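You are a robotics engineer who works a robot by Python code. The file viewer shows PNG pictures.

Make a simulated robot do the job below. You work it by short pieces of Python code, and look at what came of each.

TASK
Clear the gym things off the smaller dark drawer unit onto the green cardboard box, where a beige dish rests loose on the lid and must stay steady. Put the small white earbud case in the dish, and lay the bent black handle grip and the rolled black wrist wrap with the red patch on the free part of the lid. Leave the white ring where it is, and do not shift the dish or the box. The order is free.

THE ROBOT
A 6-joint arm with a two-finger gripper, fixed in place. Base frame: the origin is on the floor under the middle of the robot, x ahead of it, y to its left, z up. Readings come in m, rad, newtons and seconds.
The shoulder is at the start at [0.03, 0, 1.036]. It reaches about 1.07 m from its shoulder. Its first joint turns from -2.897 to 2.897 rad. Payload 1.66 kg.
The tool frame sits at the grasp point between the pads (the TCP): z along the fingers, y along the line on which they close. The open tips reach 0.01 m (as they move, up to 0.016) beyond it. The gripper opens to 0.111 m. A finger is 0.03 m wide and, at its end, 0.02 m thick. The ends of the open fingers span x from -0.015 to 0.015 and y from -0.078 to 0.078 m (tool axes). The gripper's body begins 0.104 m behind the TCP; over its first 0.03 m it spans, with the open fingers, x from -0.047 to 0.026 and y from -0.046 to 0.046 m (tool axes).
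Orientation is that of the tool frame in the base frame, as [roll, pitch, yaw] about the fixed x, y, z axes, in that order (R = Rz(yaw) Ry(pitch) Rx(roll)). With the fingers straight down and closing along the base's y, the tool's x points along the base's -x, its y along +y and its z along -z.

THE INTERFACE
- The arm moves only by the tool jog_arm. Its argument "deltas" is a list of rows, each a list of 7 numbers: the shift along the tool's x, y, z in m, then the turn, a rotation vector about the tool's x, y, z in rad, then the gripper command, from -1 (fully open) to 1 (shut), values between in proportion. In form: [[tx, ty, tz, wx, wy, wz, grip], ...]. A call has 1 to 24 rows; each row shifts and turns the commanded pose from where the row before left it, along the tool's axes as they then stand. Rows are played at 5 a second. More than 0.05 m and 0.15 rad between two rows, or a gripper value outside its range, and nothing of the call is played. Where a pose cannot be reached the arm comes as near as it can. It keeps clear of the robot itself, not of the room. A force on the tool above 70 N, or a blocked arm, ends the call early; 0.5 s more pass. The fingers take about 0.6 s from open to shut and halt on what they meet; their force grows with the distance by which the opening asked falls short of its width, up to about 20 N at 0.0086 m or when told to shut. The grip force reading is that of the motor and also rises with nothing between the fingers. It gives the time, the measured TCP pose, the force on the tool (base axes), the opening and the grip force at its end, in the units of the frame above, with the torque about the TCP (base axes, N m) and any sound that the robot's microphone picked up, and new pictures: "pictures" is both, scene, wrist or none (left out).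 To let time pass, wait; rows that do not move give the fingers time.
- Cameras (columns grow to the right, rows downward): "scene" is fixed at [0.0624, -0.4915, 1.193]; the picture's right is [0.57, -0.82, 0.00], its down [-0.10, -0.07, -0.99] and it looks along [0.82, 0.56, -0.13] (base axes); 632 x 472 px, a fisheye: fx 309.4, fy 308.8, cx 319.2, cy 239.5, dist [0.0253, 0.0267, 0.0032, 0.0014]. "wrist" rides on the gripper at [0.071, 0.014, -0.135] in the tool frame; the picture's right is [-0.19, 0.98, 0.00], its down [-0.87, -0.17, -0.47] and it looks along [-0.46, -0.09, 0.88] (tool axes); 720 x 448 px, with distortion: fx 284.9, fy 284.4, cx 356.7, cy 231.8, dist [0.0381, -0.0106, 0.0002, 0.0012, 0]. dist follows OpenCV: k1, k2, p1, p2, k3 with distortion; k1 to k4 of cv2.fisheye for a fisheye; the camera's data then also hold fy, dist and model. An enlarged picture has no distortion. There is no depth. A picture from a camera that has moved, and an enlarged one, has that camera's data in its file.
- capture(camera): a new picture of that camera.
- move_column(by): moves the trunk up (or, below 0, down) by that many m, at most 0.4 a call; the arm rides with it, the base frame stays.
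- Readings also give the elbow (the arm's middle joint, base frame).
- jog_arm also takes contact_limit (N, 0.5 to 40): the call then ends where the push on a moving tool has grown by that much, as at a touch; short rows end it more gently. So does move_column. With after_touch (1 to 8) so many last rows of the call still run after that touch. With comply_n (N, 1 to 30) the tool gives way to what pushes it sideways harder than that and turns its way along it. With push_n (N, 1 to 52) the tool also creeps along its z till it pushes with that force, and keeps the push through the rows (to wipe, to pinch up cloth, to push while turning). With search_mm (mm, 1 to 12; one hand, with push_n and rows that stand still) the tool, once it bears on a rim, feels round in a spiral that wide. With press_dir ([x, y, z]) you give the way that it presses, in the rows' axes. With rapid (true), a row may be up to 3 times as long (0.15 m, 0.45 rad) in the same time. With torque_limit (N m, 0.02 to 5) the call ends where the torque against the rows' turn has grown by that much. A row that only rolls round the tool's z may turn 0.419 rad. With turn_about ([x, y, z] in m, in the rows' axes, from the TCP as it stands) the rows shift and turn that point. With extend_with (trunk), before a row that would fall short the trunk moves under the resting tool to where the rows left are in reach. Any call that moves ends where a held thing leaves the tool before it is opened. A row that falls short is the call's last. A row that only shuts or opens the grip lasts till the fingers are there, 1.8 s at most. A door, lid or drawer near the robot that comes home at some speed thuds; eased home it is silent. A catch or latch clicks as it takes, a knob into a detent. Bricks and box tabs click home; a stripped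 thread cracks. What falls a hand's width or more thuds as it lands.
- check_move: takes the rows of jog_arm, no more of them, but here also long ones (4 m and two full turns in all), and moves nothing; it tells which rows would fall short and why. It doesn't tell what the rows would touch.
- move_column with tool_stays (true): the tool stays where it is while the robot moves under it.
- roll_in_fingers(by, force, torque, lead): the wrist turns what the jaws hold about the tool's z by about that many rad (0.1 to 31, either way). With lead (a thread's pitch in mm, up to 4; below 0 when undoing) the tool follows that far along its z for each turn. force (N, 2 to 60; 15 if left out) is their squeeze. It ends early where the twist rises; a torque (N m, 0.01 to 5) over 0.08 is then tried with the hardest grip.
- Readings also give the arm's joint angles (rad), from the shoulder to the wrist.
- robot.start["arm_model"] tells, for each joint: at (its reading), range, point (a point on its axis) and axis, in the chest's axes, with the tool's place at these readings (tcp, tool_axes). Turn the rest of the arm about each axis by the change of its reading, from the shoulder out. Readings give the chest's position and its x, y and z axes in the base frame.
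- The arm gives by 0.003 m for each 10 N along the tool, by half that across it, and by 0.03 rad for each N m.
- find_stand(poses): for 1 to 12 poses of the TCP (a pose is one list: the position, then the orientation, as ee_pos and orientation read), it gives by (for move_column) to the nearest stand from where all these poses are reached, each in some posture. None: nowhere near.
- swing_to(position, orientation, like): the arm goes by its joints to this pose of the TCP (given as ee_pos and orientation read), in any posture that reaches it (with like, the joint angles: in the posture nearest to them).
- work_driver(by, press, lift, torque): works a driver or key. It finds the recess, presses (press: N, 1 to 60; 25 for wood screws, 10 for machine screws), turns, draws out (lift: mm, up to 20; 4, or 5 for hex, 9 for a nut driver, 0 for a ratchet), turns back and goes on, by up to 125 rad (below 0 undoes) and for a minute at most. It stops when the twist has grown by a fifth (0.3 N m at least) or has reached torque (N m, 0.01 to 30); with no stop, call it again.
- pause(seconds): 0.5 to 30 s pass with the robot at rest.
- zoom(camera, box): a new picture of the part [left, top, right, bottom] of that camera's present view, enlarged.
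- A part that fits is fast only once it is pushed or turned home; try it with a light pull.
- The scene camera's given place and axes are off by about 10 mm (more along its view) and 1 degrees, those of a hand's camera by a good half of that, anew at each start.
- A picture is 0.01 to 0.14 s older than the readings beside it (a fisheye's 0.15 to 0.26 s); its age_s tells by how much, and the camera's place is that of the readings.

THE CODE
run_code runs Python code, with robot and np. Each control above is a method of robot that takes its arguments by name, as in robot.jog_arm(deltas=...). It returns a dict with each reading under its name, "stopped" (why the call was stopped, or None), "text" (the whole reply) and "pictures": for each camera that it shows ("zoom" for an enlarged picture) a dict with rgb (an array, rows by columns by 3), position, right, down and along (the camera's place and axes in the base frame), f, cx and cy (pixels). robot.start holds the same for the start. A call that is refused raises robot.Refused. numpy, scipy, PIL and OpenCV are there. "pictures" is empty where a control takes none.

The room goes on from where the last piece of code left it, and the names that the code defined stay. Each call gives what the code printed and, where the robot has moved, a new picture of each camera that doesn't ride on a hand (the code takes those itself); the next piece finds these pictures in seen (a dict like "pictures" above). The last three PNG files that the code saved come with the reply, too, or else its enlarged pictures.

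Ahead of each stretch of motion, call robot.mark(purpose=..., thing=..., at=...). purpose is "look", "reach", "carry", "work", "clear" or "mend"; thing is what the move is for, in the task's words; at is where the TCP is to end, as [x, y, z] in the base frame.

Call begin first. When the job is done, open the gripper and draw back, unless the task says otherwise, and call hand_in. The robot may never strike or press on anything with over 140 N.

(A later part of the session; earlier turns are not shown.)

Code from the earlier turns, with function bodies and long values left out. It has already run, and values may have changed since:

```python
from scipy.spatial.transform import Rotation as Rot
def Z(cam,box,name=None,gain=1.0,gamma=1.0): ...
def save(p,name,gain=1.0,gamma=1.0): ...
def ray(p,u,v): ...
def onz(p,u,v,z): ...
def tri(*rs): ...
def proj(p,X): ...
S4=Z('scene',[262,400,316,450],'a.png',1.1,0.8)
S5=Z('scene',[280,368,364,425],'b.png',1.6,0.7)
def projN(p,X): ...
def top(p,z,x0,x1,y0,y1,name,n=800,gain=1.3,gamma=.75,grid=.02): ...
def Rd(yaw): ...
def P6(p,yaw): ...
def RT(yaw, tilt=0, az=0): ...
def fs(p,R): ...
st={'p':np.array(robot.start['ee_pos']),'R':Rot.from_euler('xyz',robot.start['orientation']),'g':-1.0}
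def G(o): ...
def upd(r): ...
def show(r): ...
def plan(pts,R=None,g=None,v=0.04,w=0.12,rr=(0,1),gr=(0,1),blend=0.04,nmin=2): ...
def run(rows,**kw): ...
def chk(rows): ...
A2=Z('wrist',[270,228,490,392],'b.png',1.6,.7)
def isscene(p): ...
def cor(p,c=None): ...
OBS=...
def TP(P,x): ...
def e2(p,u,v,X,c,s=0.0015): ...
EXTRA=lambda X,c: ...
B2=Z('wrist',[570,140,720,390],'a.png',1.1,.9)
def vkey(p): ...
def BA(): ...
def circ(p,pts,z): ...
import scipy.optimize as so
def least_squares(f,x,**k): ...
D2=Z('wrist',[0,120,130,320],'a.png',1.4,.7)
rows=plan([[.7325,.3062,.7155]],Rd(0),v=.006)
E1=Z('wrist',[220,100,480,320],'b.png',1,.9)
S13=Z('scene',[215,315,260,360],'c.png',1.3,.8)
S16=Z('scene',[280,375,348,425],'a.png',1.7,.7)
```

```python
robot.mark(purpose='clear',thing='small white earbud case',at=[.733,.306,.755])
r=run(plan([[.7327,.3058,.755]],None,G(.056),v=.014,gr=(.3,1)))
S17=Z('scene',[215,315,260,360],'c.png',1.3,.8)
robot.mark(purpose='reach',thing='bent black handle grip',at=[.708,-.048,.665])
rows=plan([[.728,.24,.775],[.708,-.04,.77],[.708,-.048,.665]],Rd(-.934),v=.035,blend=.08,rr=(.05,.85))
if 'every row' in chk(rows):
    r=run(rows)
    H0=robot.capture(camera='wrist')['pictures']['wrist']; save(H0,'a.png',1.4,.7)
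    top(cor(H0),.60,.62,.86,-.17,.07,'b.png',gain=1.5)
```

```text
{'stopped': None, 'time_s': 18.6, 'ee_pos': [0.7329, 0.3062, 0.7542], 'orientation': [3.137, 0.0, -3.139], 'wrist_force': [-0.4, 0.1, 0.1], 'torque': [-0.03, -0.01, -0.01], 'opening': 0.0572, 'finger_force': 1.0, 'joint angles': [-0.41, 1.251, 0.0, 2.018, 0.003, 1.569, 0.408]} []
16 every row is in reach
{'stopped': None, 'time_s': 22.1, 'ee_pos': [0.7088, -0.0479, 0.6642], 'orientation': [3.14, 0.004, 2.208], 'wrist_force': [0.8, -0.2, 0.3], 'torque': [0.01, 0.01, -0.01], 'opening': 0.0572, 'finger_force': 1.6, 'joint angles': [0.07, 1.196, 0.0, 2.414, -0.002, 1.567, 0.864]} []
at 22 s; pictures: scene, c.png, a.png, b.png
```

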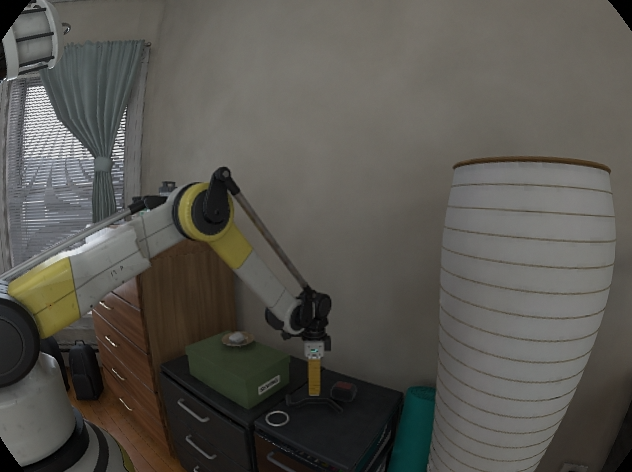

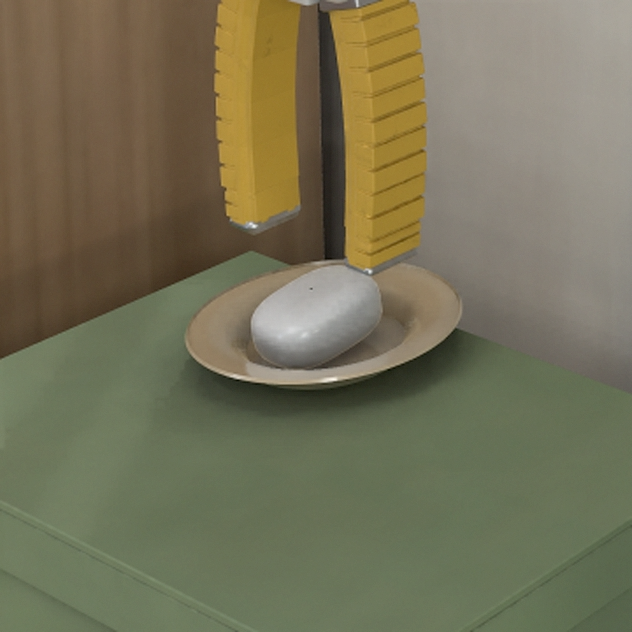

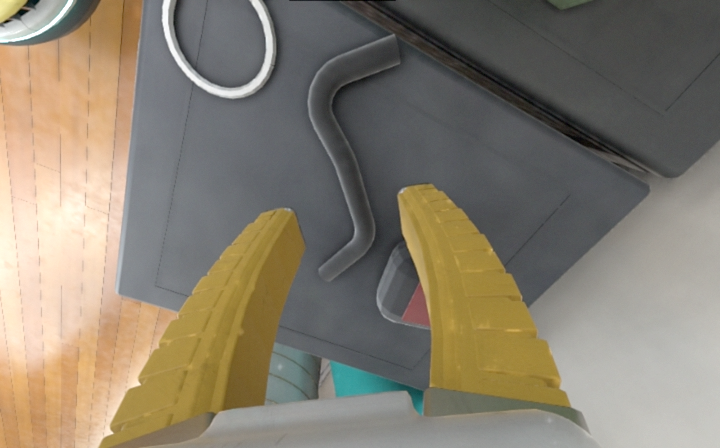

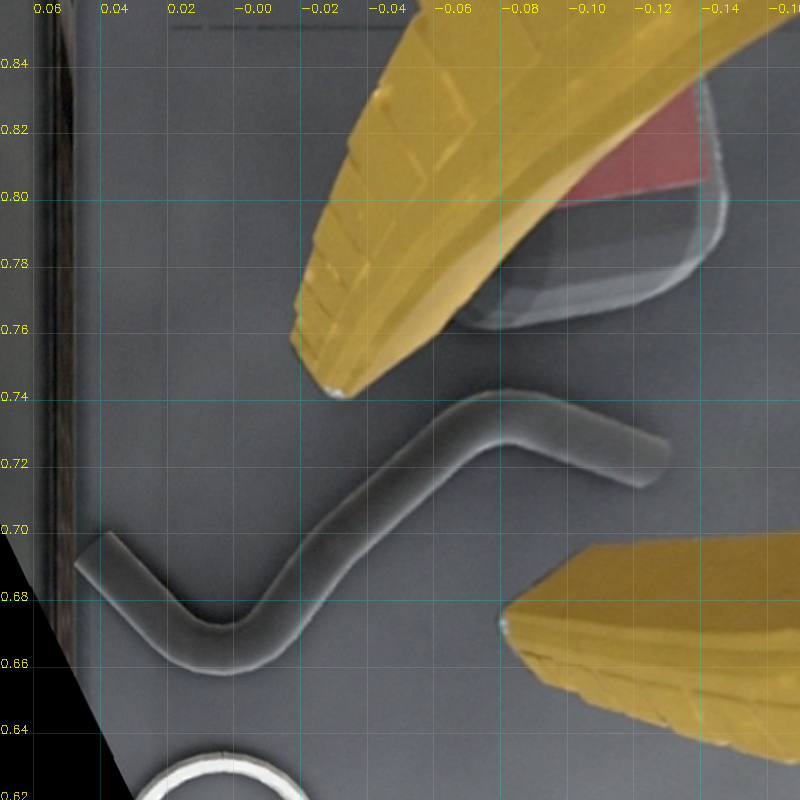

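```python
o=cor(H0)['position']; a=np.array([.698,-.031,.6]); b=np.array([.728,-.066,.6]); n=np.cross(a-o,b-o)
for uv in [(280,311),(330,310),(380,309)]:
    o2,d=ray(cor(S16),*uv); print(o2+d*((o-o2)@n)/(d@n))
print('E1',tri(ray(cor(S16),103,267),ray(cor(H0),397,50)),'E2',tri(ray(cor(S16),548,422),ray(cor(H0),323,276)))
print('ring',tri(ray(cor(H0),234,92),ray(cor(S4),318,262))[0])
```

```text
[ 0.7015 -0.0354  0.5983]
[ 0.7134 -0.0494  0.5973]
[ 0.7253 -0.0634  0.5963]
E1 (array([0.697 , 0.0439, 0.5858]), [np.float64(0.000541101674031316), np.float64(0.0005411016740312075)]) E2 (array([ 0.7224, -0.1365,  0.587 ]), [np.float64(0.0010575694029420404), np.float64(0.0010575694029419337)])
ring [ 0.6083 -0.0259  0.5741]
at 22 s; pictures: none, as the robot has not moved
```

```python
robot.mark(purpose='reach',thing='bent black handle grip',at=[.7105,-.046,.602])
rows=plan([[.7105,-.046,.602]],Rd(-.864),G(.036),v=.013,gr=(0,.6),rr=(0,.7))
if 'every row' in chk(rows):
    r=run(rows)
    r=run([[0,0,0,0,0,0,1.0]])
    H1=robot.capture(camera='wrist')['pictures']['wrist']; save(H1,'a.png',1.4,.7)
    S18=Z('scene',[280,375,348,425],'c.png',1.7,.7)
    PH=(st['p'].copy(),st['R'])
```

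```text
6 every row is in reach
{'stopped': None, 'time_s': 23.7, 'ee_pos': [0.7087, -0.0453, 0.6009], 'orientation': [3.14, -0.004, 2.275], 'wrist_force': [0.3, 0.3, -0.1], 'torque': [-0.01, -0.02, 0.02], 'opening': 0.0372, 'finger_force': 1.7, 'joint angles': [0.07, 1.339, 0.0, 2.468, 0.003, 1.571, 0.798]} []
{'stopped': None, 'time_s': 24.7, 'ee_pos': [0.7086, -0.0453, 0.6008], 'orientation': [3.14, -0.002, 2.275], 'wrist_force': [-0.2, -1.0, 0.2], 'torque': [0.05, -0.02, -0.02], 'opening': 0.0138, 'finger_force': 19.8, 'joint angles': [0.07, 1.339, 0.0, 2.468, 0.003, 1.571, 0.798]} ['mean force: [0.27, -0.32, 0.06]']
at 25 s; pictures: scene, a.png, c.png
```

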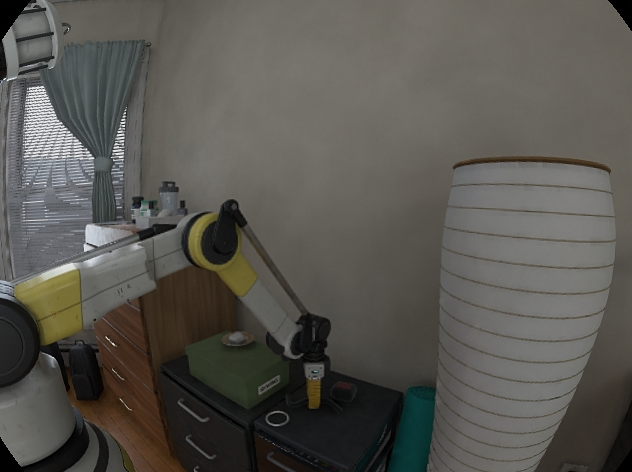

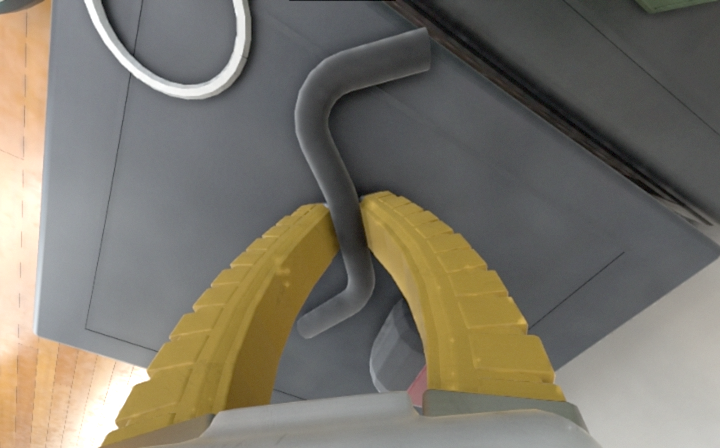

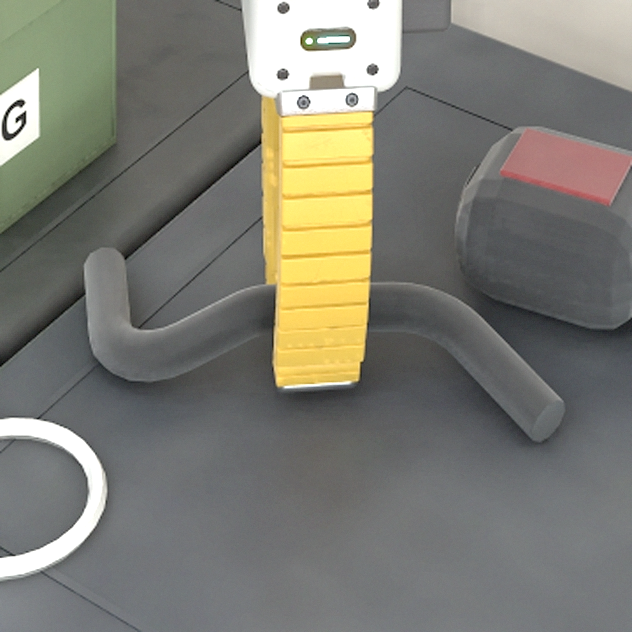

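```python
robot.mark(purpose='carry',thing='bent black handle grip',at=[.638,.24,.725])
rows=plan([[.706,-.045,.775],[.638,.24,.775],[.638,.24,.725]],Rd(-1.005),v=.03,blend=.07,rr=(.3,.85))
if 'every row' in chk(rows):
    r=run(rows)
    H2=robot.capture(camera='wrist')['pictures']['wrist']; save(H2,'a.png',1.2,.8)
    S19=Z('scene',[178,305,298,415],'c.png',1.3,.75)
    top(cor(H2),.70,.55,.81,.08,.44,'b.png',gain=1.2)
```

```text
20 every row is in reach
{'stopped': None, 'time_s': 29.0, 'ee_pos': [0.6373, 0.2396, 0.7275], 'orientation': [-3.136, -0.001, 2.142], 'wrist_force': [0.2, 0.8, -1.4], 'torque': [-0.02, 0.01, 0.0], 'opening': 0.0138, 'finger_force': 19.2, 'joint angles': [-0.375, 1.021, 0.0, 2.396, 0.0, 1.576, 1.377]} []
at 29 s; pictures: scene, a.png, c.png, b.png
```

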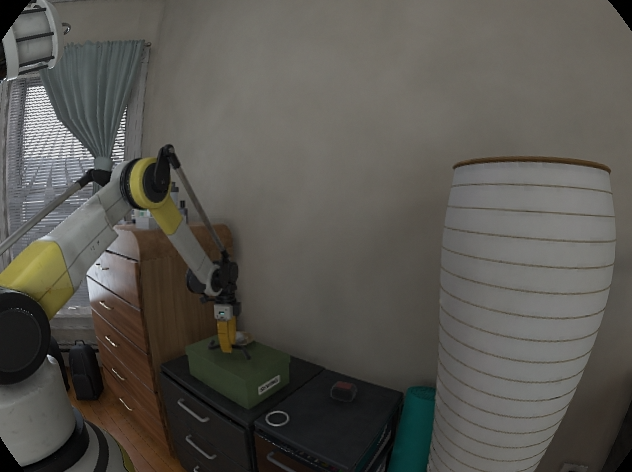

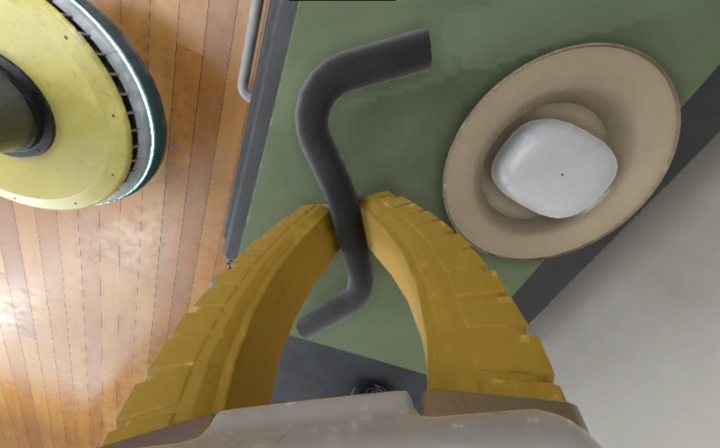

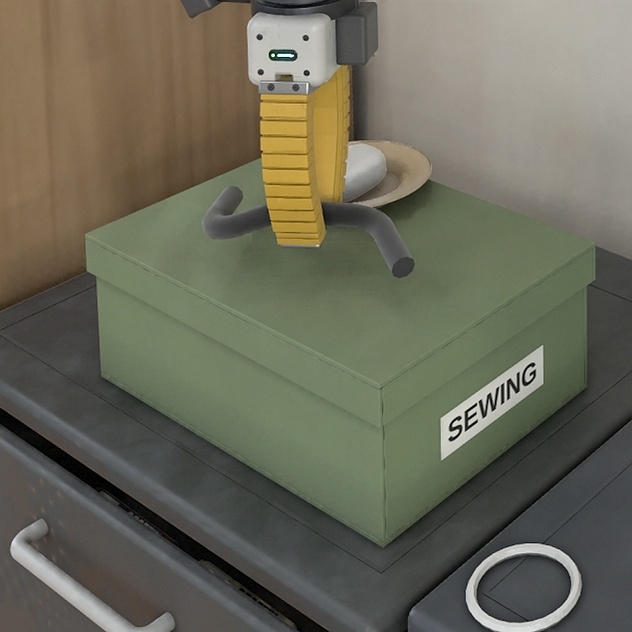

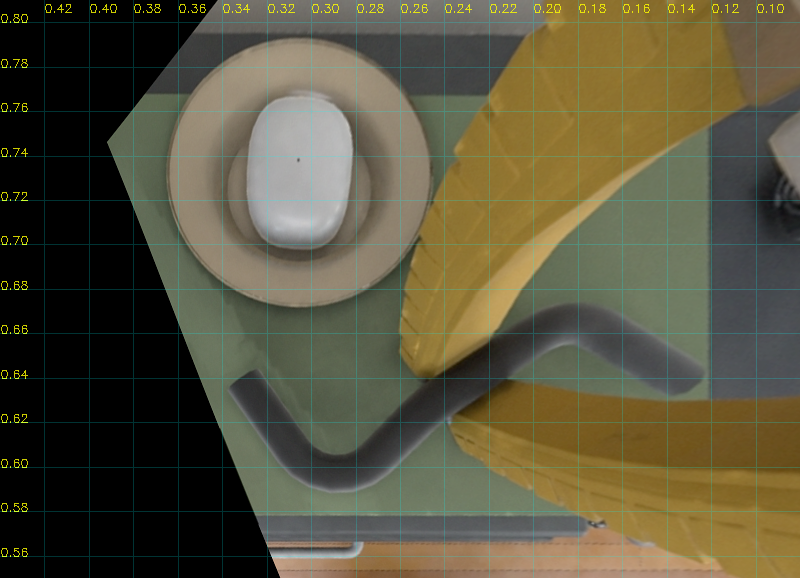

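```python
robot.mark(purpose='carry',thing='bent black handle grip',at=[.640,.24,.704])
r=run(plan([[.640,.24,.703]],Rd(-1.005),v=.003),contact_limit=2.5)
H3=robot.capture(camera='wrist')['pictures']['wrist']; save(H3,'a.png',1.2,.8)
S20=Z('scene',[195,320,265,380],'c.png',1.3,.75)
```

```text
{'stopped': "stopped in row 10: the force on the tool changed by as much as was asked; the commanded pose now lies on the row's line, as far along as the tool got", 'time_s': 31.6, 'ee_pos': [0.6405, 0.2398, 0.7061], 'orientation': [3.139, -0.001, 2.133], 'wrist_force': [-0.4, -0.1, 0.3], 'torque': [-0.02, -0.03, 0.06], 'opening': 0.0138, 'finger_force': 19.6, 'joint angles': [-0.374, 1.066, 0.0, 2.423, 0.002, 1.567, 1.382]} []
at 32 s; pictures: scene, a.png, c.png
```

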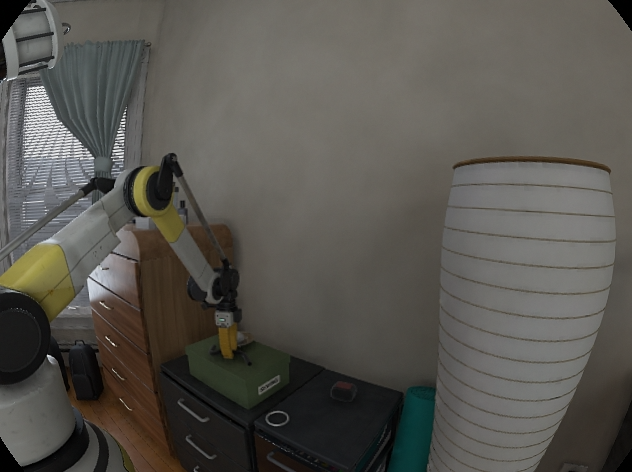

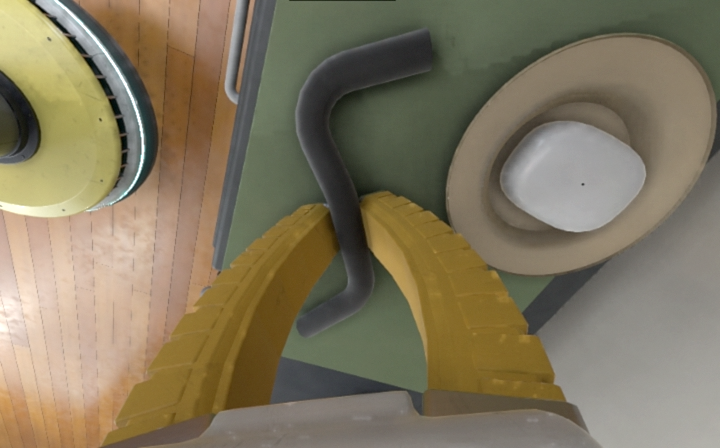

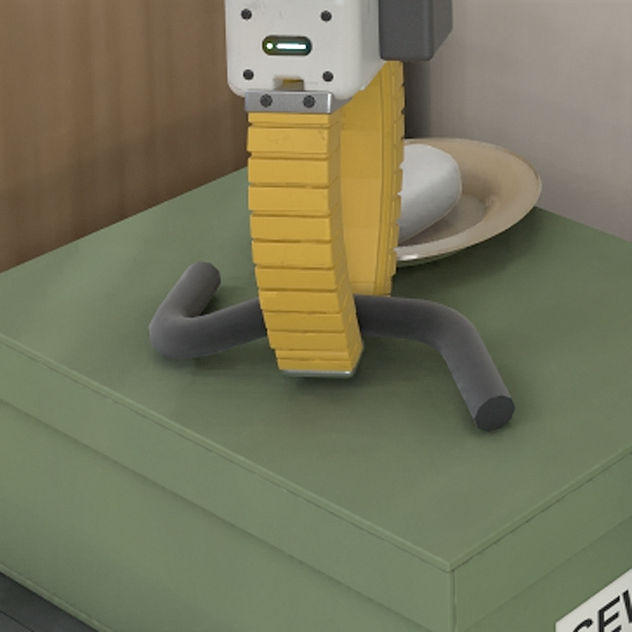

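```python
print(tri(ray(cor(S5),474,266),ray(cor(A2),318,342),ray(cor(D2),114,338)))
sil=[(S5,[(377,270),(383,232),(410,193),(444,177),(535,200),(555,213),(568,240),(562,295),(540,335),(515,354),(490,353),(410,330),(384,308)]),
(A2,[(228,330),(240,294),(265,280),(340,263),(365,267),(385,293),(407,365),(403,385),(378,404),(298,422),(280,421),(257,400),(236,365)]),
(D2,[(8,335),(30,306),(105,273),(135,269),(168,279),(212,325),(220,345),(214,360),(190,380),(115,406),(85,406),(20,360)])]
th,ph=np.meshgrid(np.linspace(-np.pi/2,np.pi/2,41),np.linspace(-np.pi,np.pi,81))
sp=lambda x,e:np.sign(x)*np.abs(x)**e
def body(q):
    L=np.stack([q[4]*sp(np.sin(th),q[7]),q[5]*sp(np.cos(th),q[7])*sp(np.cos(ph),q[8]),q[6]*sp(np.cos(th),q[7])*sp(np.sin(ph),q[8])],-1).reshape(-1,3)
    return q[:3]+Rot.from_euler('z',q[3]).apply(L)
dirs=np.array([[np.cos(a),np.sin(a)] for a in np.linspace(0,2*np.pi,24,endpoint=False)])
def rs(q):
    B=body(q);R=[]
    for p,pts in sil:
        uv=np.stack(projN(cor(p),B),-1); R+=list(((uv@dirs.T).max(0)-(np.array(pts)@dirs.T).max(0))/np.ptp(uv[:,0])*80)
    return R
s=so.least_squares(rs,[.8,-.1,.6,-1.395,.04,.028,.024,.6,.6],x_scale=[.01,.01,.01,.1,.01,.01,.01,.1,.1]); print(s.x,np.std(s.fun)); WQ=s.x
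for t in (.08,.1,.12,.14,.17,.2): print(t,fs([.80,-.0995,.603],RT(-1.395,t,.176)),fs([.733,.172,.705],RT(-1.395,t,.176)))
```

```text
(array([ 0.7977, -0.1005,  0.6026]), [np.float64(0.0015152050253245239), np.float64(0.0017851539181377356), np.float64(0.00048449502294904944)])
[ 0.7996 -0.0996  0.6018 -1.4048  0.0374  0.0344  0.0229  0.5107  0.6265] 0.8277287409614961
0.08 None 0.0
0.1 None 0.0
0.12 None 0.0
0.14 None 0.0
0.17 None 0.0
0.2 0.0 0.0
at 32 s; pictures: scene
```

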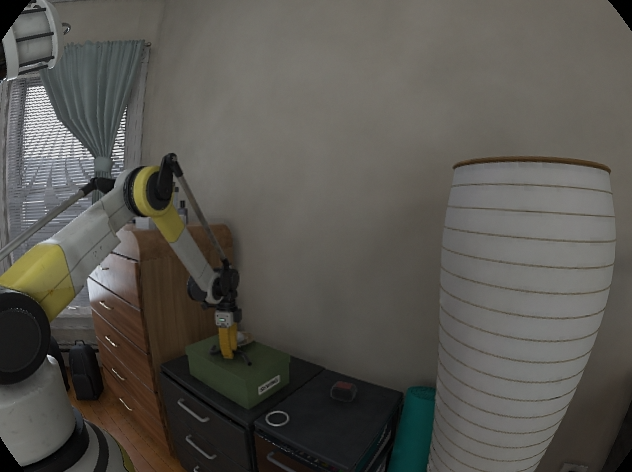

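```python
RW=RT(.17,.24,.17); WP=np.array([.7996,-.0996,.603])
print(fs(WP,RW),fs([.728,.162,.705],RT(0,.24,0)))
robot.mark(purpose='clear',thing='bent black handle grip',at=[.6405,.24,.755])
r=run([[0,0,0,0,0,0,G(.032)]]+[x[:6]+[G(.032)] for x in plan([[.6405,.2398,.755]],v=.018)])
S21=Z('scene',[195,320,265,380],'c.png',1.3,.75)
hov=WP-RW.apply([0,0,.07])
robot.mark(purpose='reach',thing='rolled black wrist wrap',at=list(map(float,hov)))
rows=plan([[.66,.19,.77],WP-RW.apply([0,0,.16]),hov],RW,G(.1),v=.035,blend=.08,rr=(.03,.9),gr=(.2,.8))
if 'every row' in chk(rows):
    r=run(rows)
    K0=robot.capture(camera='wrist')['pictures']['wrist']; save(K0,'a.png',1.4,.7)
    top(cor(K0),.602,.72,.88,-.18,-.02,'b.png',gain=1.5,n=640)
```

```text
0.0 0.0
{'stopped': None, 'time_s': 33.5, 'ee_pos': [0.6398, 0.2407, 0.7564], 'orientation': [3.139, -0.001, 2.133], 'wrist_force': [-0.3, 0.0, 0.2], 'torque': [0.01, -0.06, 0.03], 'opening': 0.0327, 'finger_force': 2.1, 'joint angles': [-0.375, 0.969, 0.0, 2.347, 0.002, 1.569, 1.384]} []
16 every row is in reach
{'stopped': None, 'time_s': 37.0, 'ee_pos': [0.7815, -0.1043, 0.6681], 'orientation': [3.137, 0.237, -2.97], 'wrist_force': [-0.2, -0.1, 0.4], 'torque': [0.01, -0.01, 0.04], 'opening': 0.0999, 'finger_force': 0.4, 'joint angles': [0.162, 1.255, 0.0, 2.337, 0.082, 1.349, -0.344]} []
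at 37 s; pictures: scene, c.png, a.png, b.png
```

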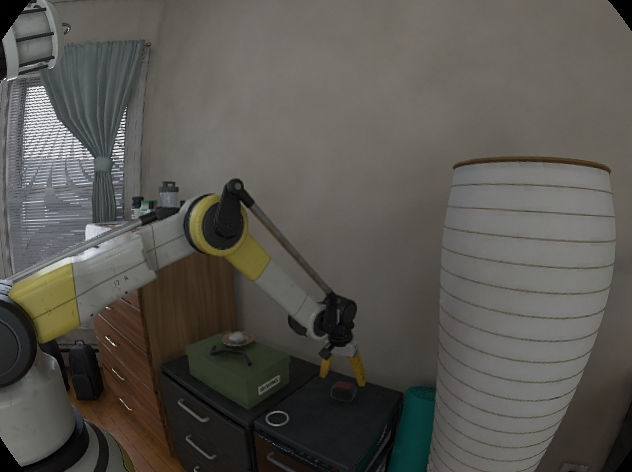

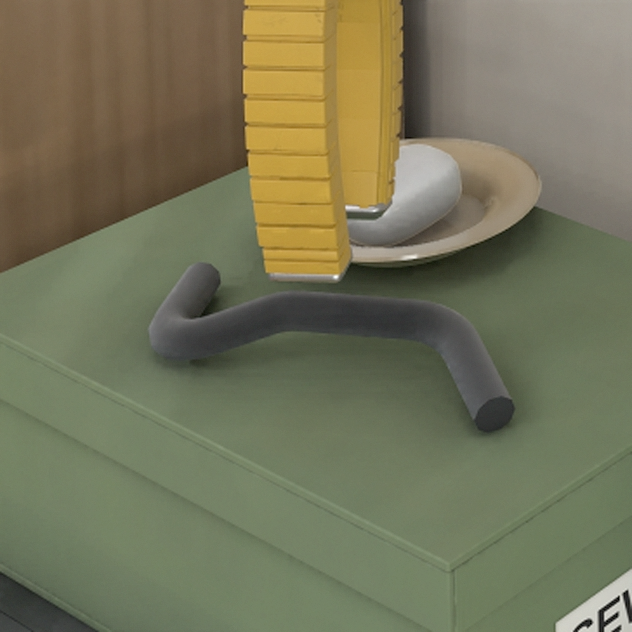

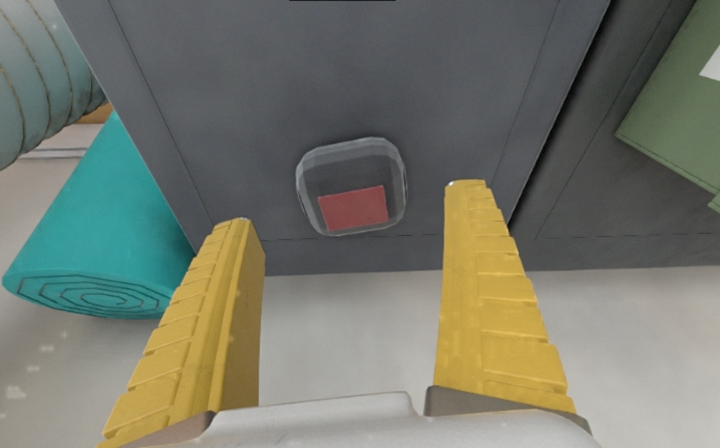

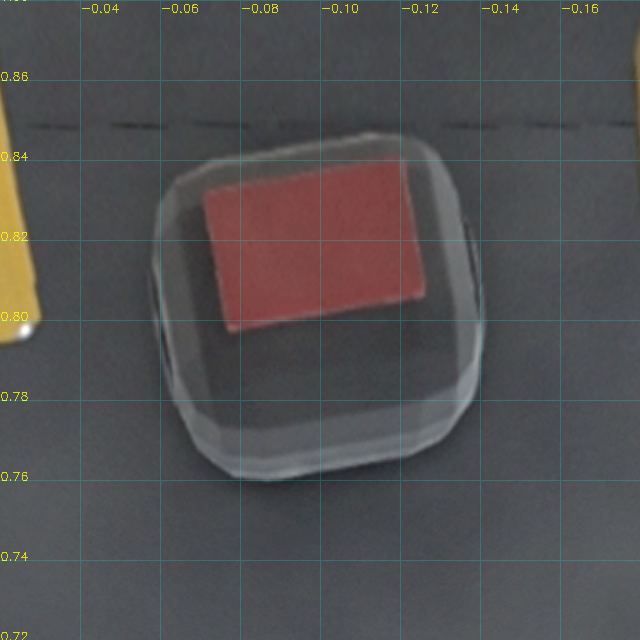

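```python
print(np.mean([onz(cor(K0),*uv,.626) for uv in [(318,198),(383,185),(388,221),(328,231)]],0))
robot.mark(purpose='reach',thing='rolled black wrist wrap',at=[.8,-.0992,.604])
rows=plan([[.8,-.0992,.604]],RW,v=.013)
if 'every row' in chk(rows):
    r=run(rows)
    r=run([[0,0,0,0,0,0,G(.064)]])
    K1=robot.capture(camera='wrist')['pictures']['wrist']; save(K1,'a.png',1.4,.7)
    S22=Z('scene',[312,355,378,415],'c.png',1.6,.7)
    PK=(st['p'].copy(),st['R'])
```

```text
[ 0.8012 -0.0988  0.626 ]
7 every row is in reach
{'stopped': None, 'time_s': 38.7, 'ee_pos': [0.8018, -0.0986, 0.6051], 'orientation': [-3.137, 0.239, -2.966], 'wrist_force': [-0.5, -0.2, 0.3], 'torque': [-0.02, 0.0, -0.01], 'opening': 0.0999, 'finger_force': 0.1, 'joint angles': [0.15, 1.436, 0.0, 2.328, 0.073, 1.342, -0.33]} []
{'stopped': None, 'time_s': 39.5, 'ee_pos': [0.8017, -0.0988, 0.6053], 'orientation': [-3.137, 0.238, -2.973], 'wrist_force': [0.2, -0.5, 0.5], 'torque': [-0.02, -0.01, 0.01], 'opening': 0.0664, 'finger_force': 4.8, 'joint angles': [0.15, 1.436, 0.0, 2.33, 0.072, 1.342, -0.325]} ['mean force: [0.07, -0.21, -0.06]']
at 40 s; pictures: scene, a.png, c.png
```

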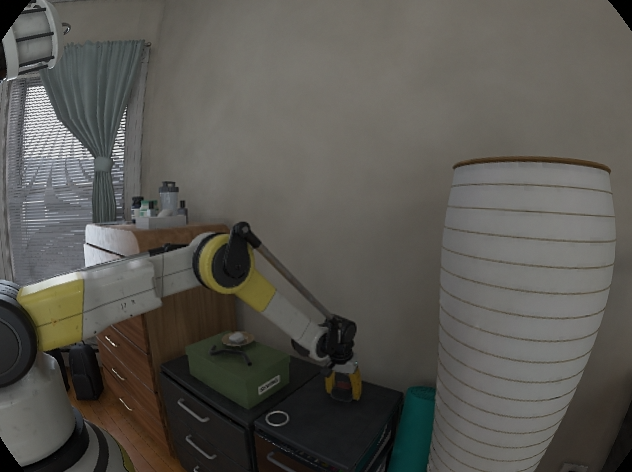

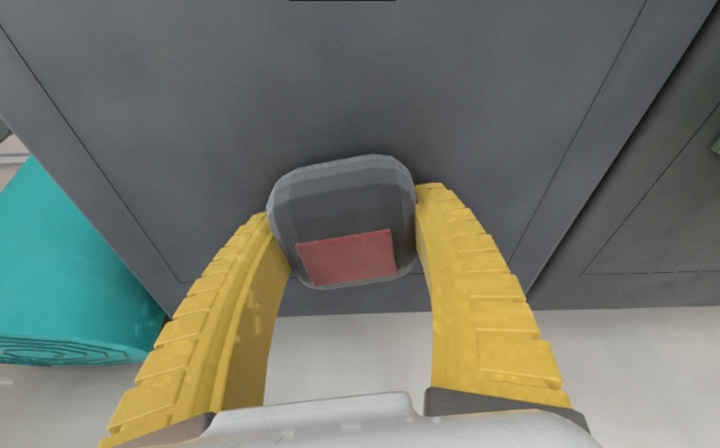

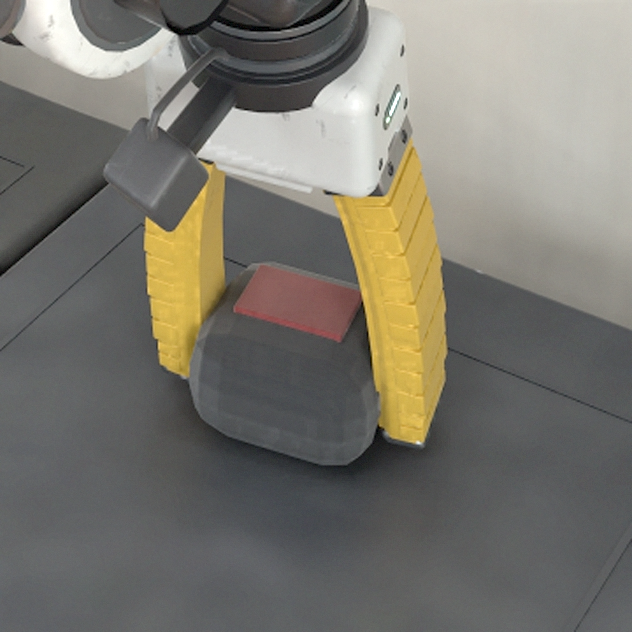

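```python
r=run([[0,0,0,0,0,0,G(.055)]])
K1=robot.capture(camera='wrist')['pictures']['wrist']; PK=(st['p'].copy(),st['R'])
RP=RT(0,.24,0)
if r['finger_force']>10:
    robot.mark(purpose='carry',thing='rolled black wrist wrap',at=[.728,.166,.735])
    rows=plan([[.785,-.095,.785],[.728,.166,.785],[.728,.166,.735]],RP,v=.03,blend=.07,rr=(.2,.85))
    if 'every row' in chk(rows):
        r=run(rows)
        K2=robot.capture(camera='wrist')['pictures']['wrist']; save(K2,'a.png',1.2,.8)
        S23=Z('scene',[195,305,305,405],'c.png',1.3,.75)
        top(cor(K2),.682,.55,.81,.08,.44,'b.png',gain=1.2)
```

```text
{'stopped': None, 'time_s': 40.4, 'ee_pos': [0.8017, -0.0988, 0.6052], 'orientation': [-3.137, 0.238, -2.973], 'wrist_force': [0.5, 0.1, 0.3], 'torque': [-0.03, 0.0, 0.0], 'opening': 0.0584, 'finger_force': 7.9, 'joint angles': [0.15, 1.436, 0.0, 2.33, 0.072, 1.342, -0.325]} ['mean force: [0.14, -0.35, 0.13]']
at 40 s; pictures: scene
```

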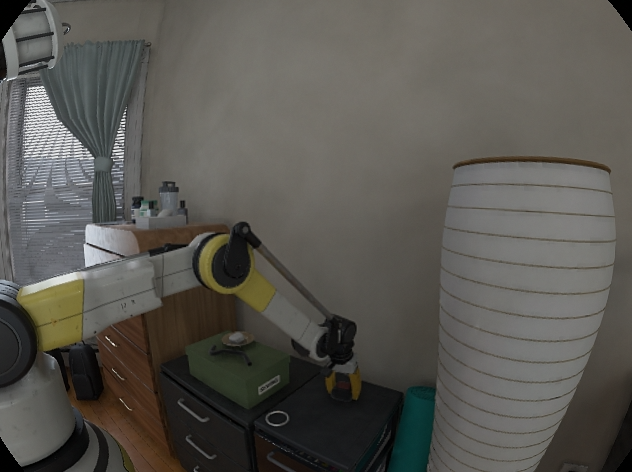

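```python
save(K1,'a.png',1.4,.7); S22=Z('scene',[312,355,378,415],'c.png',1.6,.7)
```

```text
at 40 s; pictures: a.png, c.png
```

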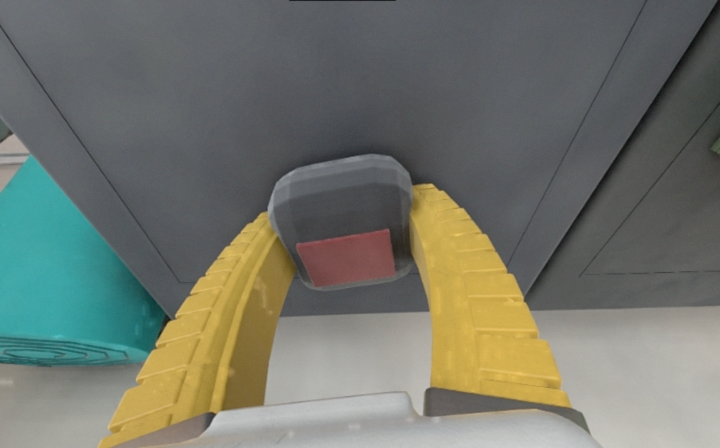

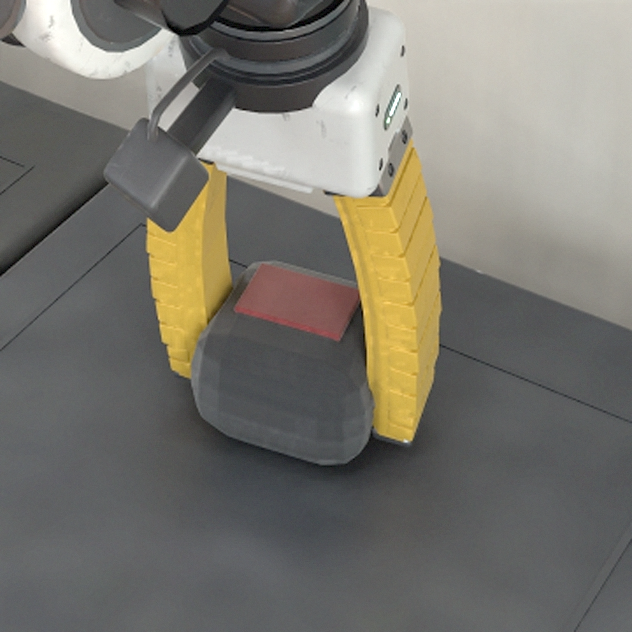

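```python
robot.mark(purpose='carry',thing='rolled black wrist wrap',at=[.728,.166,.735])
rows=plan([[.785,-.095,.785],[.728,.166,.785],[.728,.166,.735]],RP,v=.028,blend=.07,rr=(.2,.85))
if 'every row' in chk(rows):
    r=run(rows)
    K2=robot.capture(camera='wrist')['pictures']['wrist']; save(K2,'a.png',1.2,.8)
    S23=Z('scene',[195,305,305,405],'c.png',1.3,.75)
    top(cor(K2),.70,.55,.81,.08,.44,'b.png',gain=1.2)
```

```text
21 every row is in reach
{'stopped': None, 'time_s': 45.1, 'ee_pos': [0.727, 0.1656, 0.736], 'orientation': [3.14, 0.242, 3.141], 'wrist_force': [-0.2, -0.1, -0.7], 'torque': [0.0, 0.0, 0.01], 'opening': 0.058, 'finger_force': 6.4, 'joint angles': [-0.255, 1.028, 0.0, 2.381, -0.061, 1.335, 0.262]} []
at 45 s; pictures: scene, a.png, c.png, b.png
```

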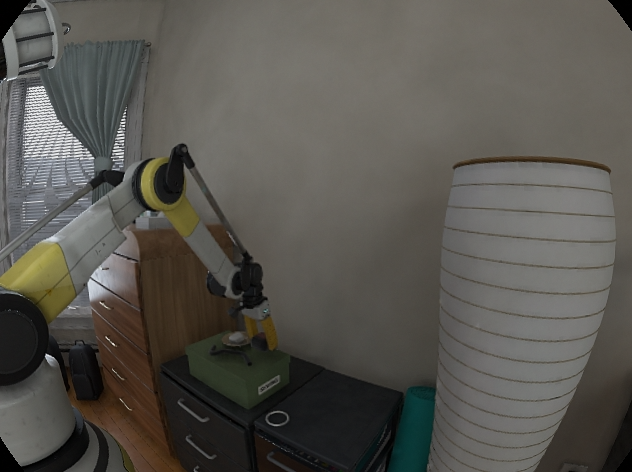

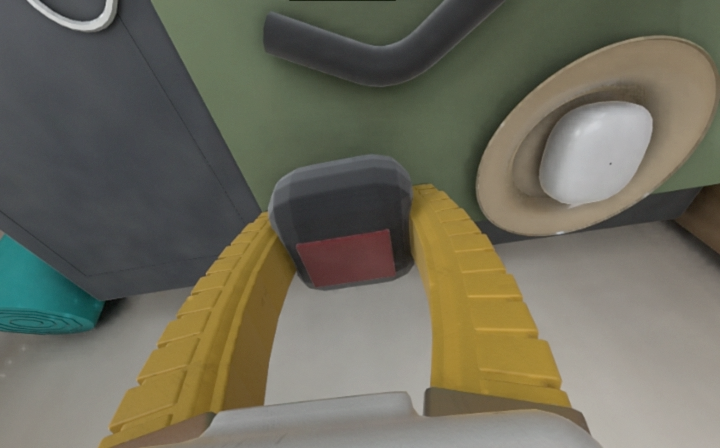

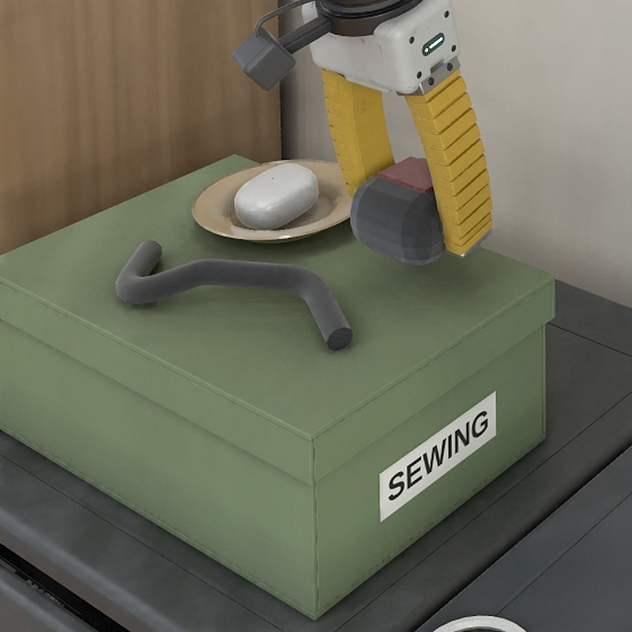

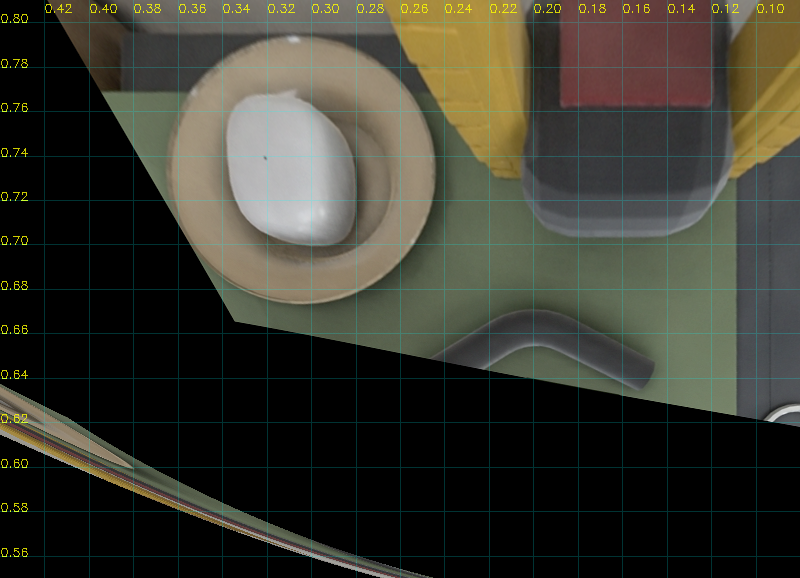

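```python
robot.mark(purpose='carry',thing='rolled black wrist wrap',at=[.729,.164,.708])
r=run(plan([[.729,.164,.707]],RP,v=.0035),contact_limit=2.5)
K3=robot.capture(camera='wrist')['pictures']['wrist']; save(K3,'a.png',1.2,.8)
S24=Z('scene',[225,315,295,380],'c.png',1.3,.75)
```

```text
{'stopped': "stopped in row 11: the force on the tool changed by as much as was asked; the commanded pose now lies on the row's line, as far along as the tool got", 'time_s': 48.1, 'ee_pos': [0.7301, 0.1653, 0.7065], 'orientation': [3.14, 0.242, 3.141], 'wrist_force': [-0.3, 0.0, 2.0], 'torque': [-0.02, -0.01, 0.02], 'opening': 0.058, 'finger_force': 6.4, 'joint angles': [-0.251, 1.093, 0.0, 2.419, -0.059, 1.335, 0.258]} []
at 48 s; pictures: scene, a.png, c.png
```

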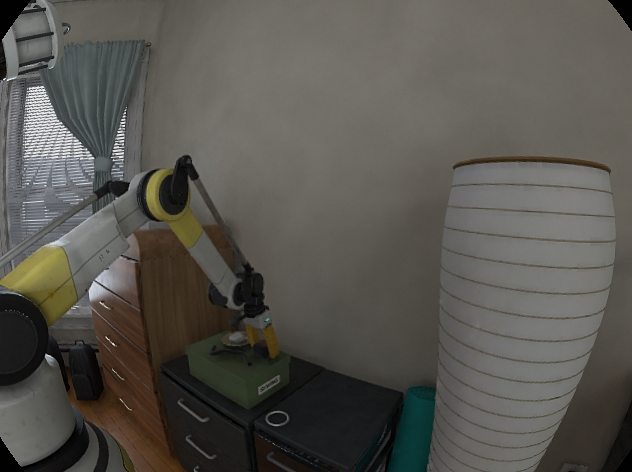

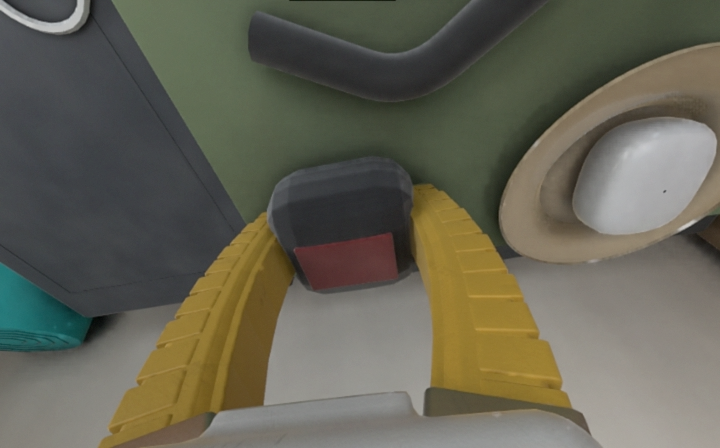

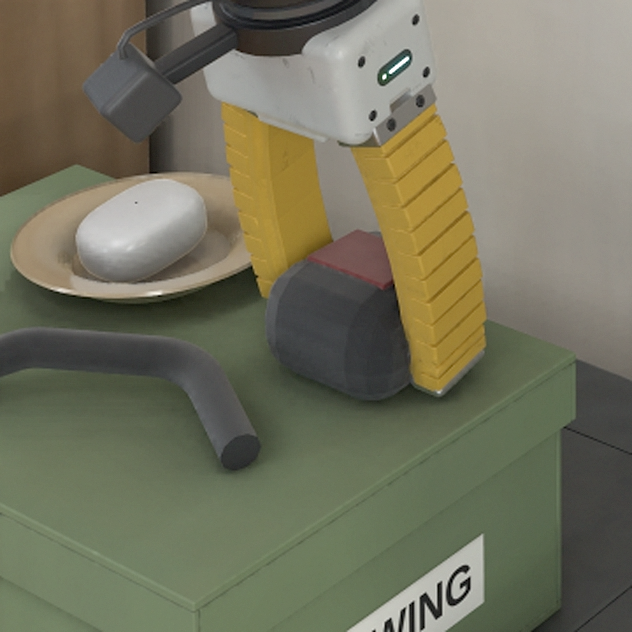

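```python
end=np.array([.66,.165,.87])
robot.mark(purpose='clear',thing='rolled black wrist wrap',at=list(map(float,end)))
r=run([[0,0,0,0,0,0,G(.092)]])
rows=plan([st['p']-RP.apply([0,0,.1]),end],RP,-1.0,v=.025,gr=(.45,1))
if 'every row' in chk(rows): r=run(rows)
L0=robot.capture(camera='wrist')['pictures']['wrist']; save(L0,'a.png',1.2,.8)
S25=Z('scene',[170,310,410,470],'b.png',1.3,.8)
S26=Z('scene',[178,312,298,422],'c.png',1.2,.75)
```

```text
{'stopped': None, 'time_s': 49.1, 'ee_pos': [0.7301, 0.1653, 0.7065], 'orientation': [3.14, 0.242, 3.141], 'wrist_force': [0.2, 0.6, 0.7], 'torque': [0.0, 0.03, 0.0], 'opening': 0.0925, 'finger_force': 1.0, 'joint angles': [-0.251, 1.091, 0.0, 2.419, -0.059, 1.335, 0.258]} ['mean force: [0.52, -0.13, 0.62]']
10 every row is in reach
{'stopped': None, 'time_s': 51.5, 'ee_pos': [0.6594, 0.1648, 0.8698], 'orientation': [-3.14, 0.24, -3.139], 'wrist_force': [0.0, 0.7, 0.4], 'torque': [0.0, 0.03, 0.0], 'opening': 0.1098, 'finger_force': 0.0, 'joint angles': [-0.281, 0.651, 0.0, 2.264, -0.068, 1.34, 0.288]} []
at 52 s; pictures: scene, a.png, b.png, c.png
```

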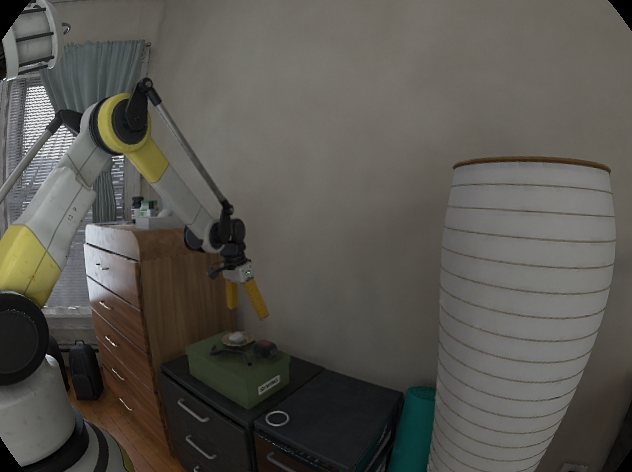

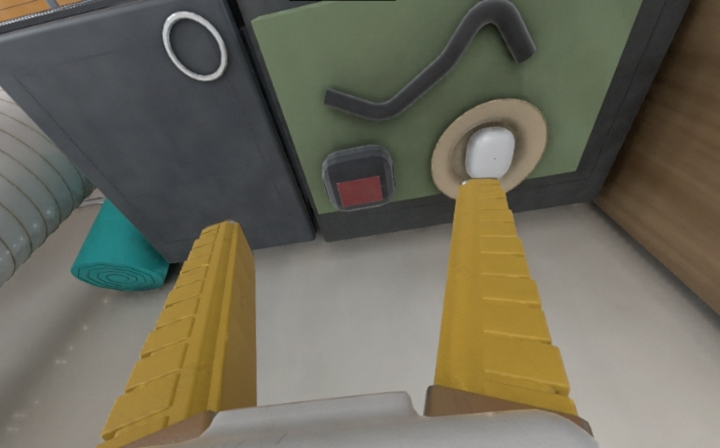

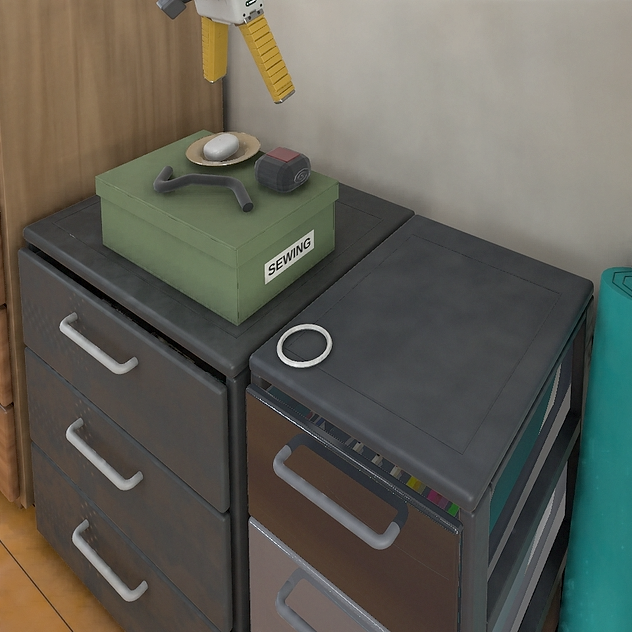

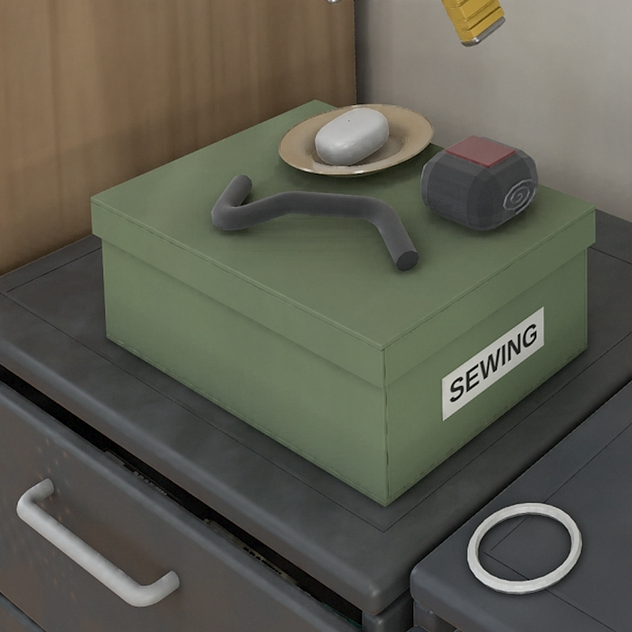

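Request:
hand_in()

```text
Handed in.
```

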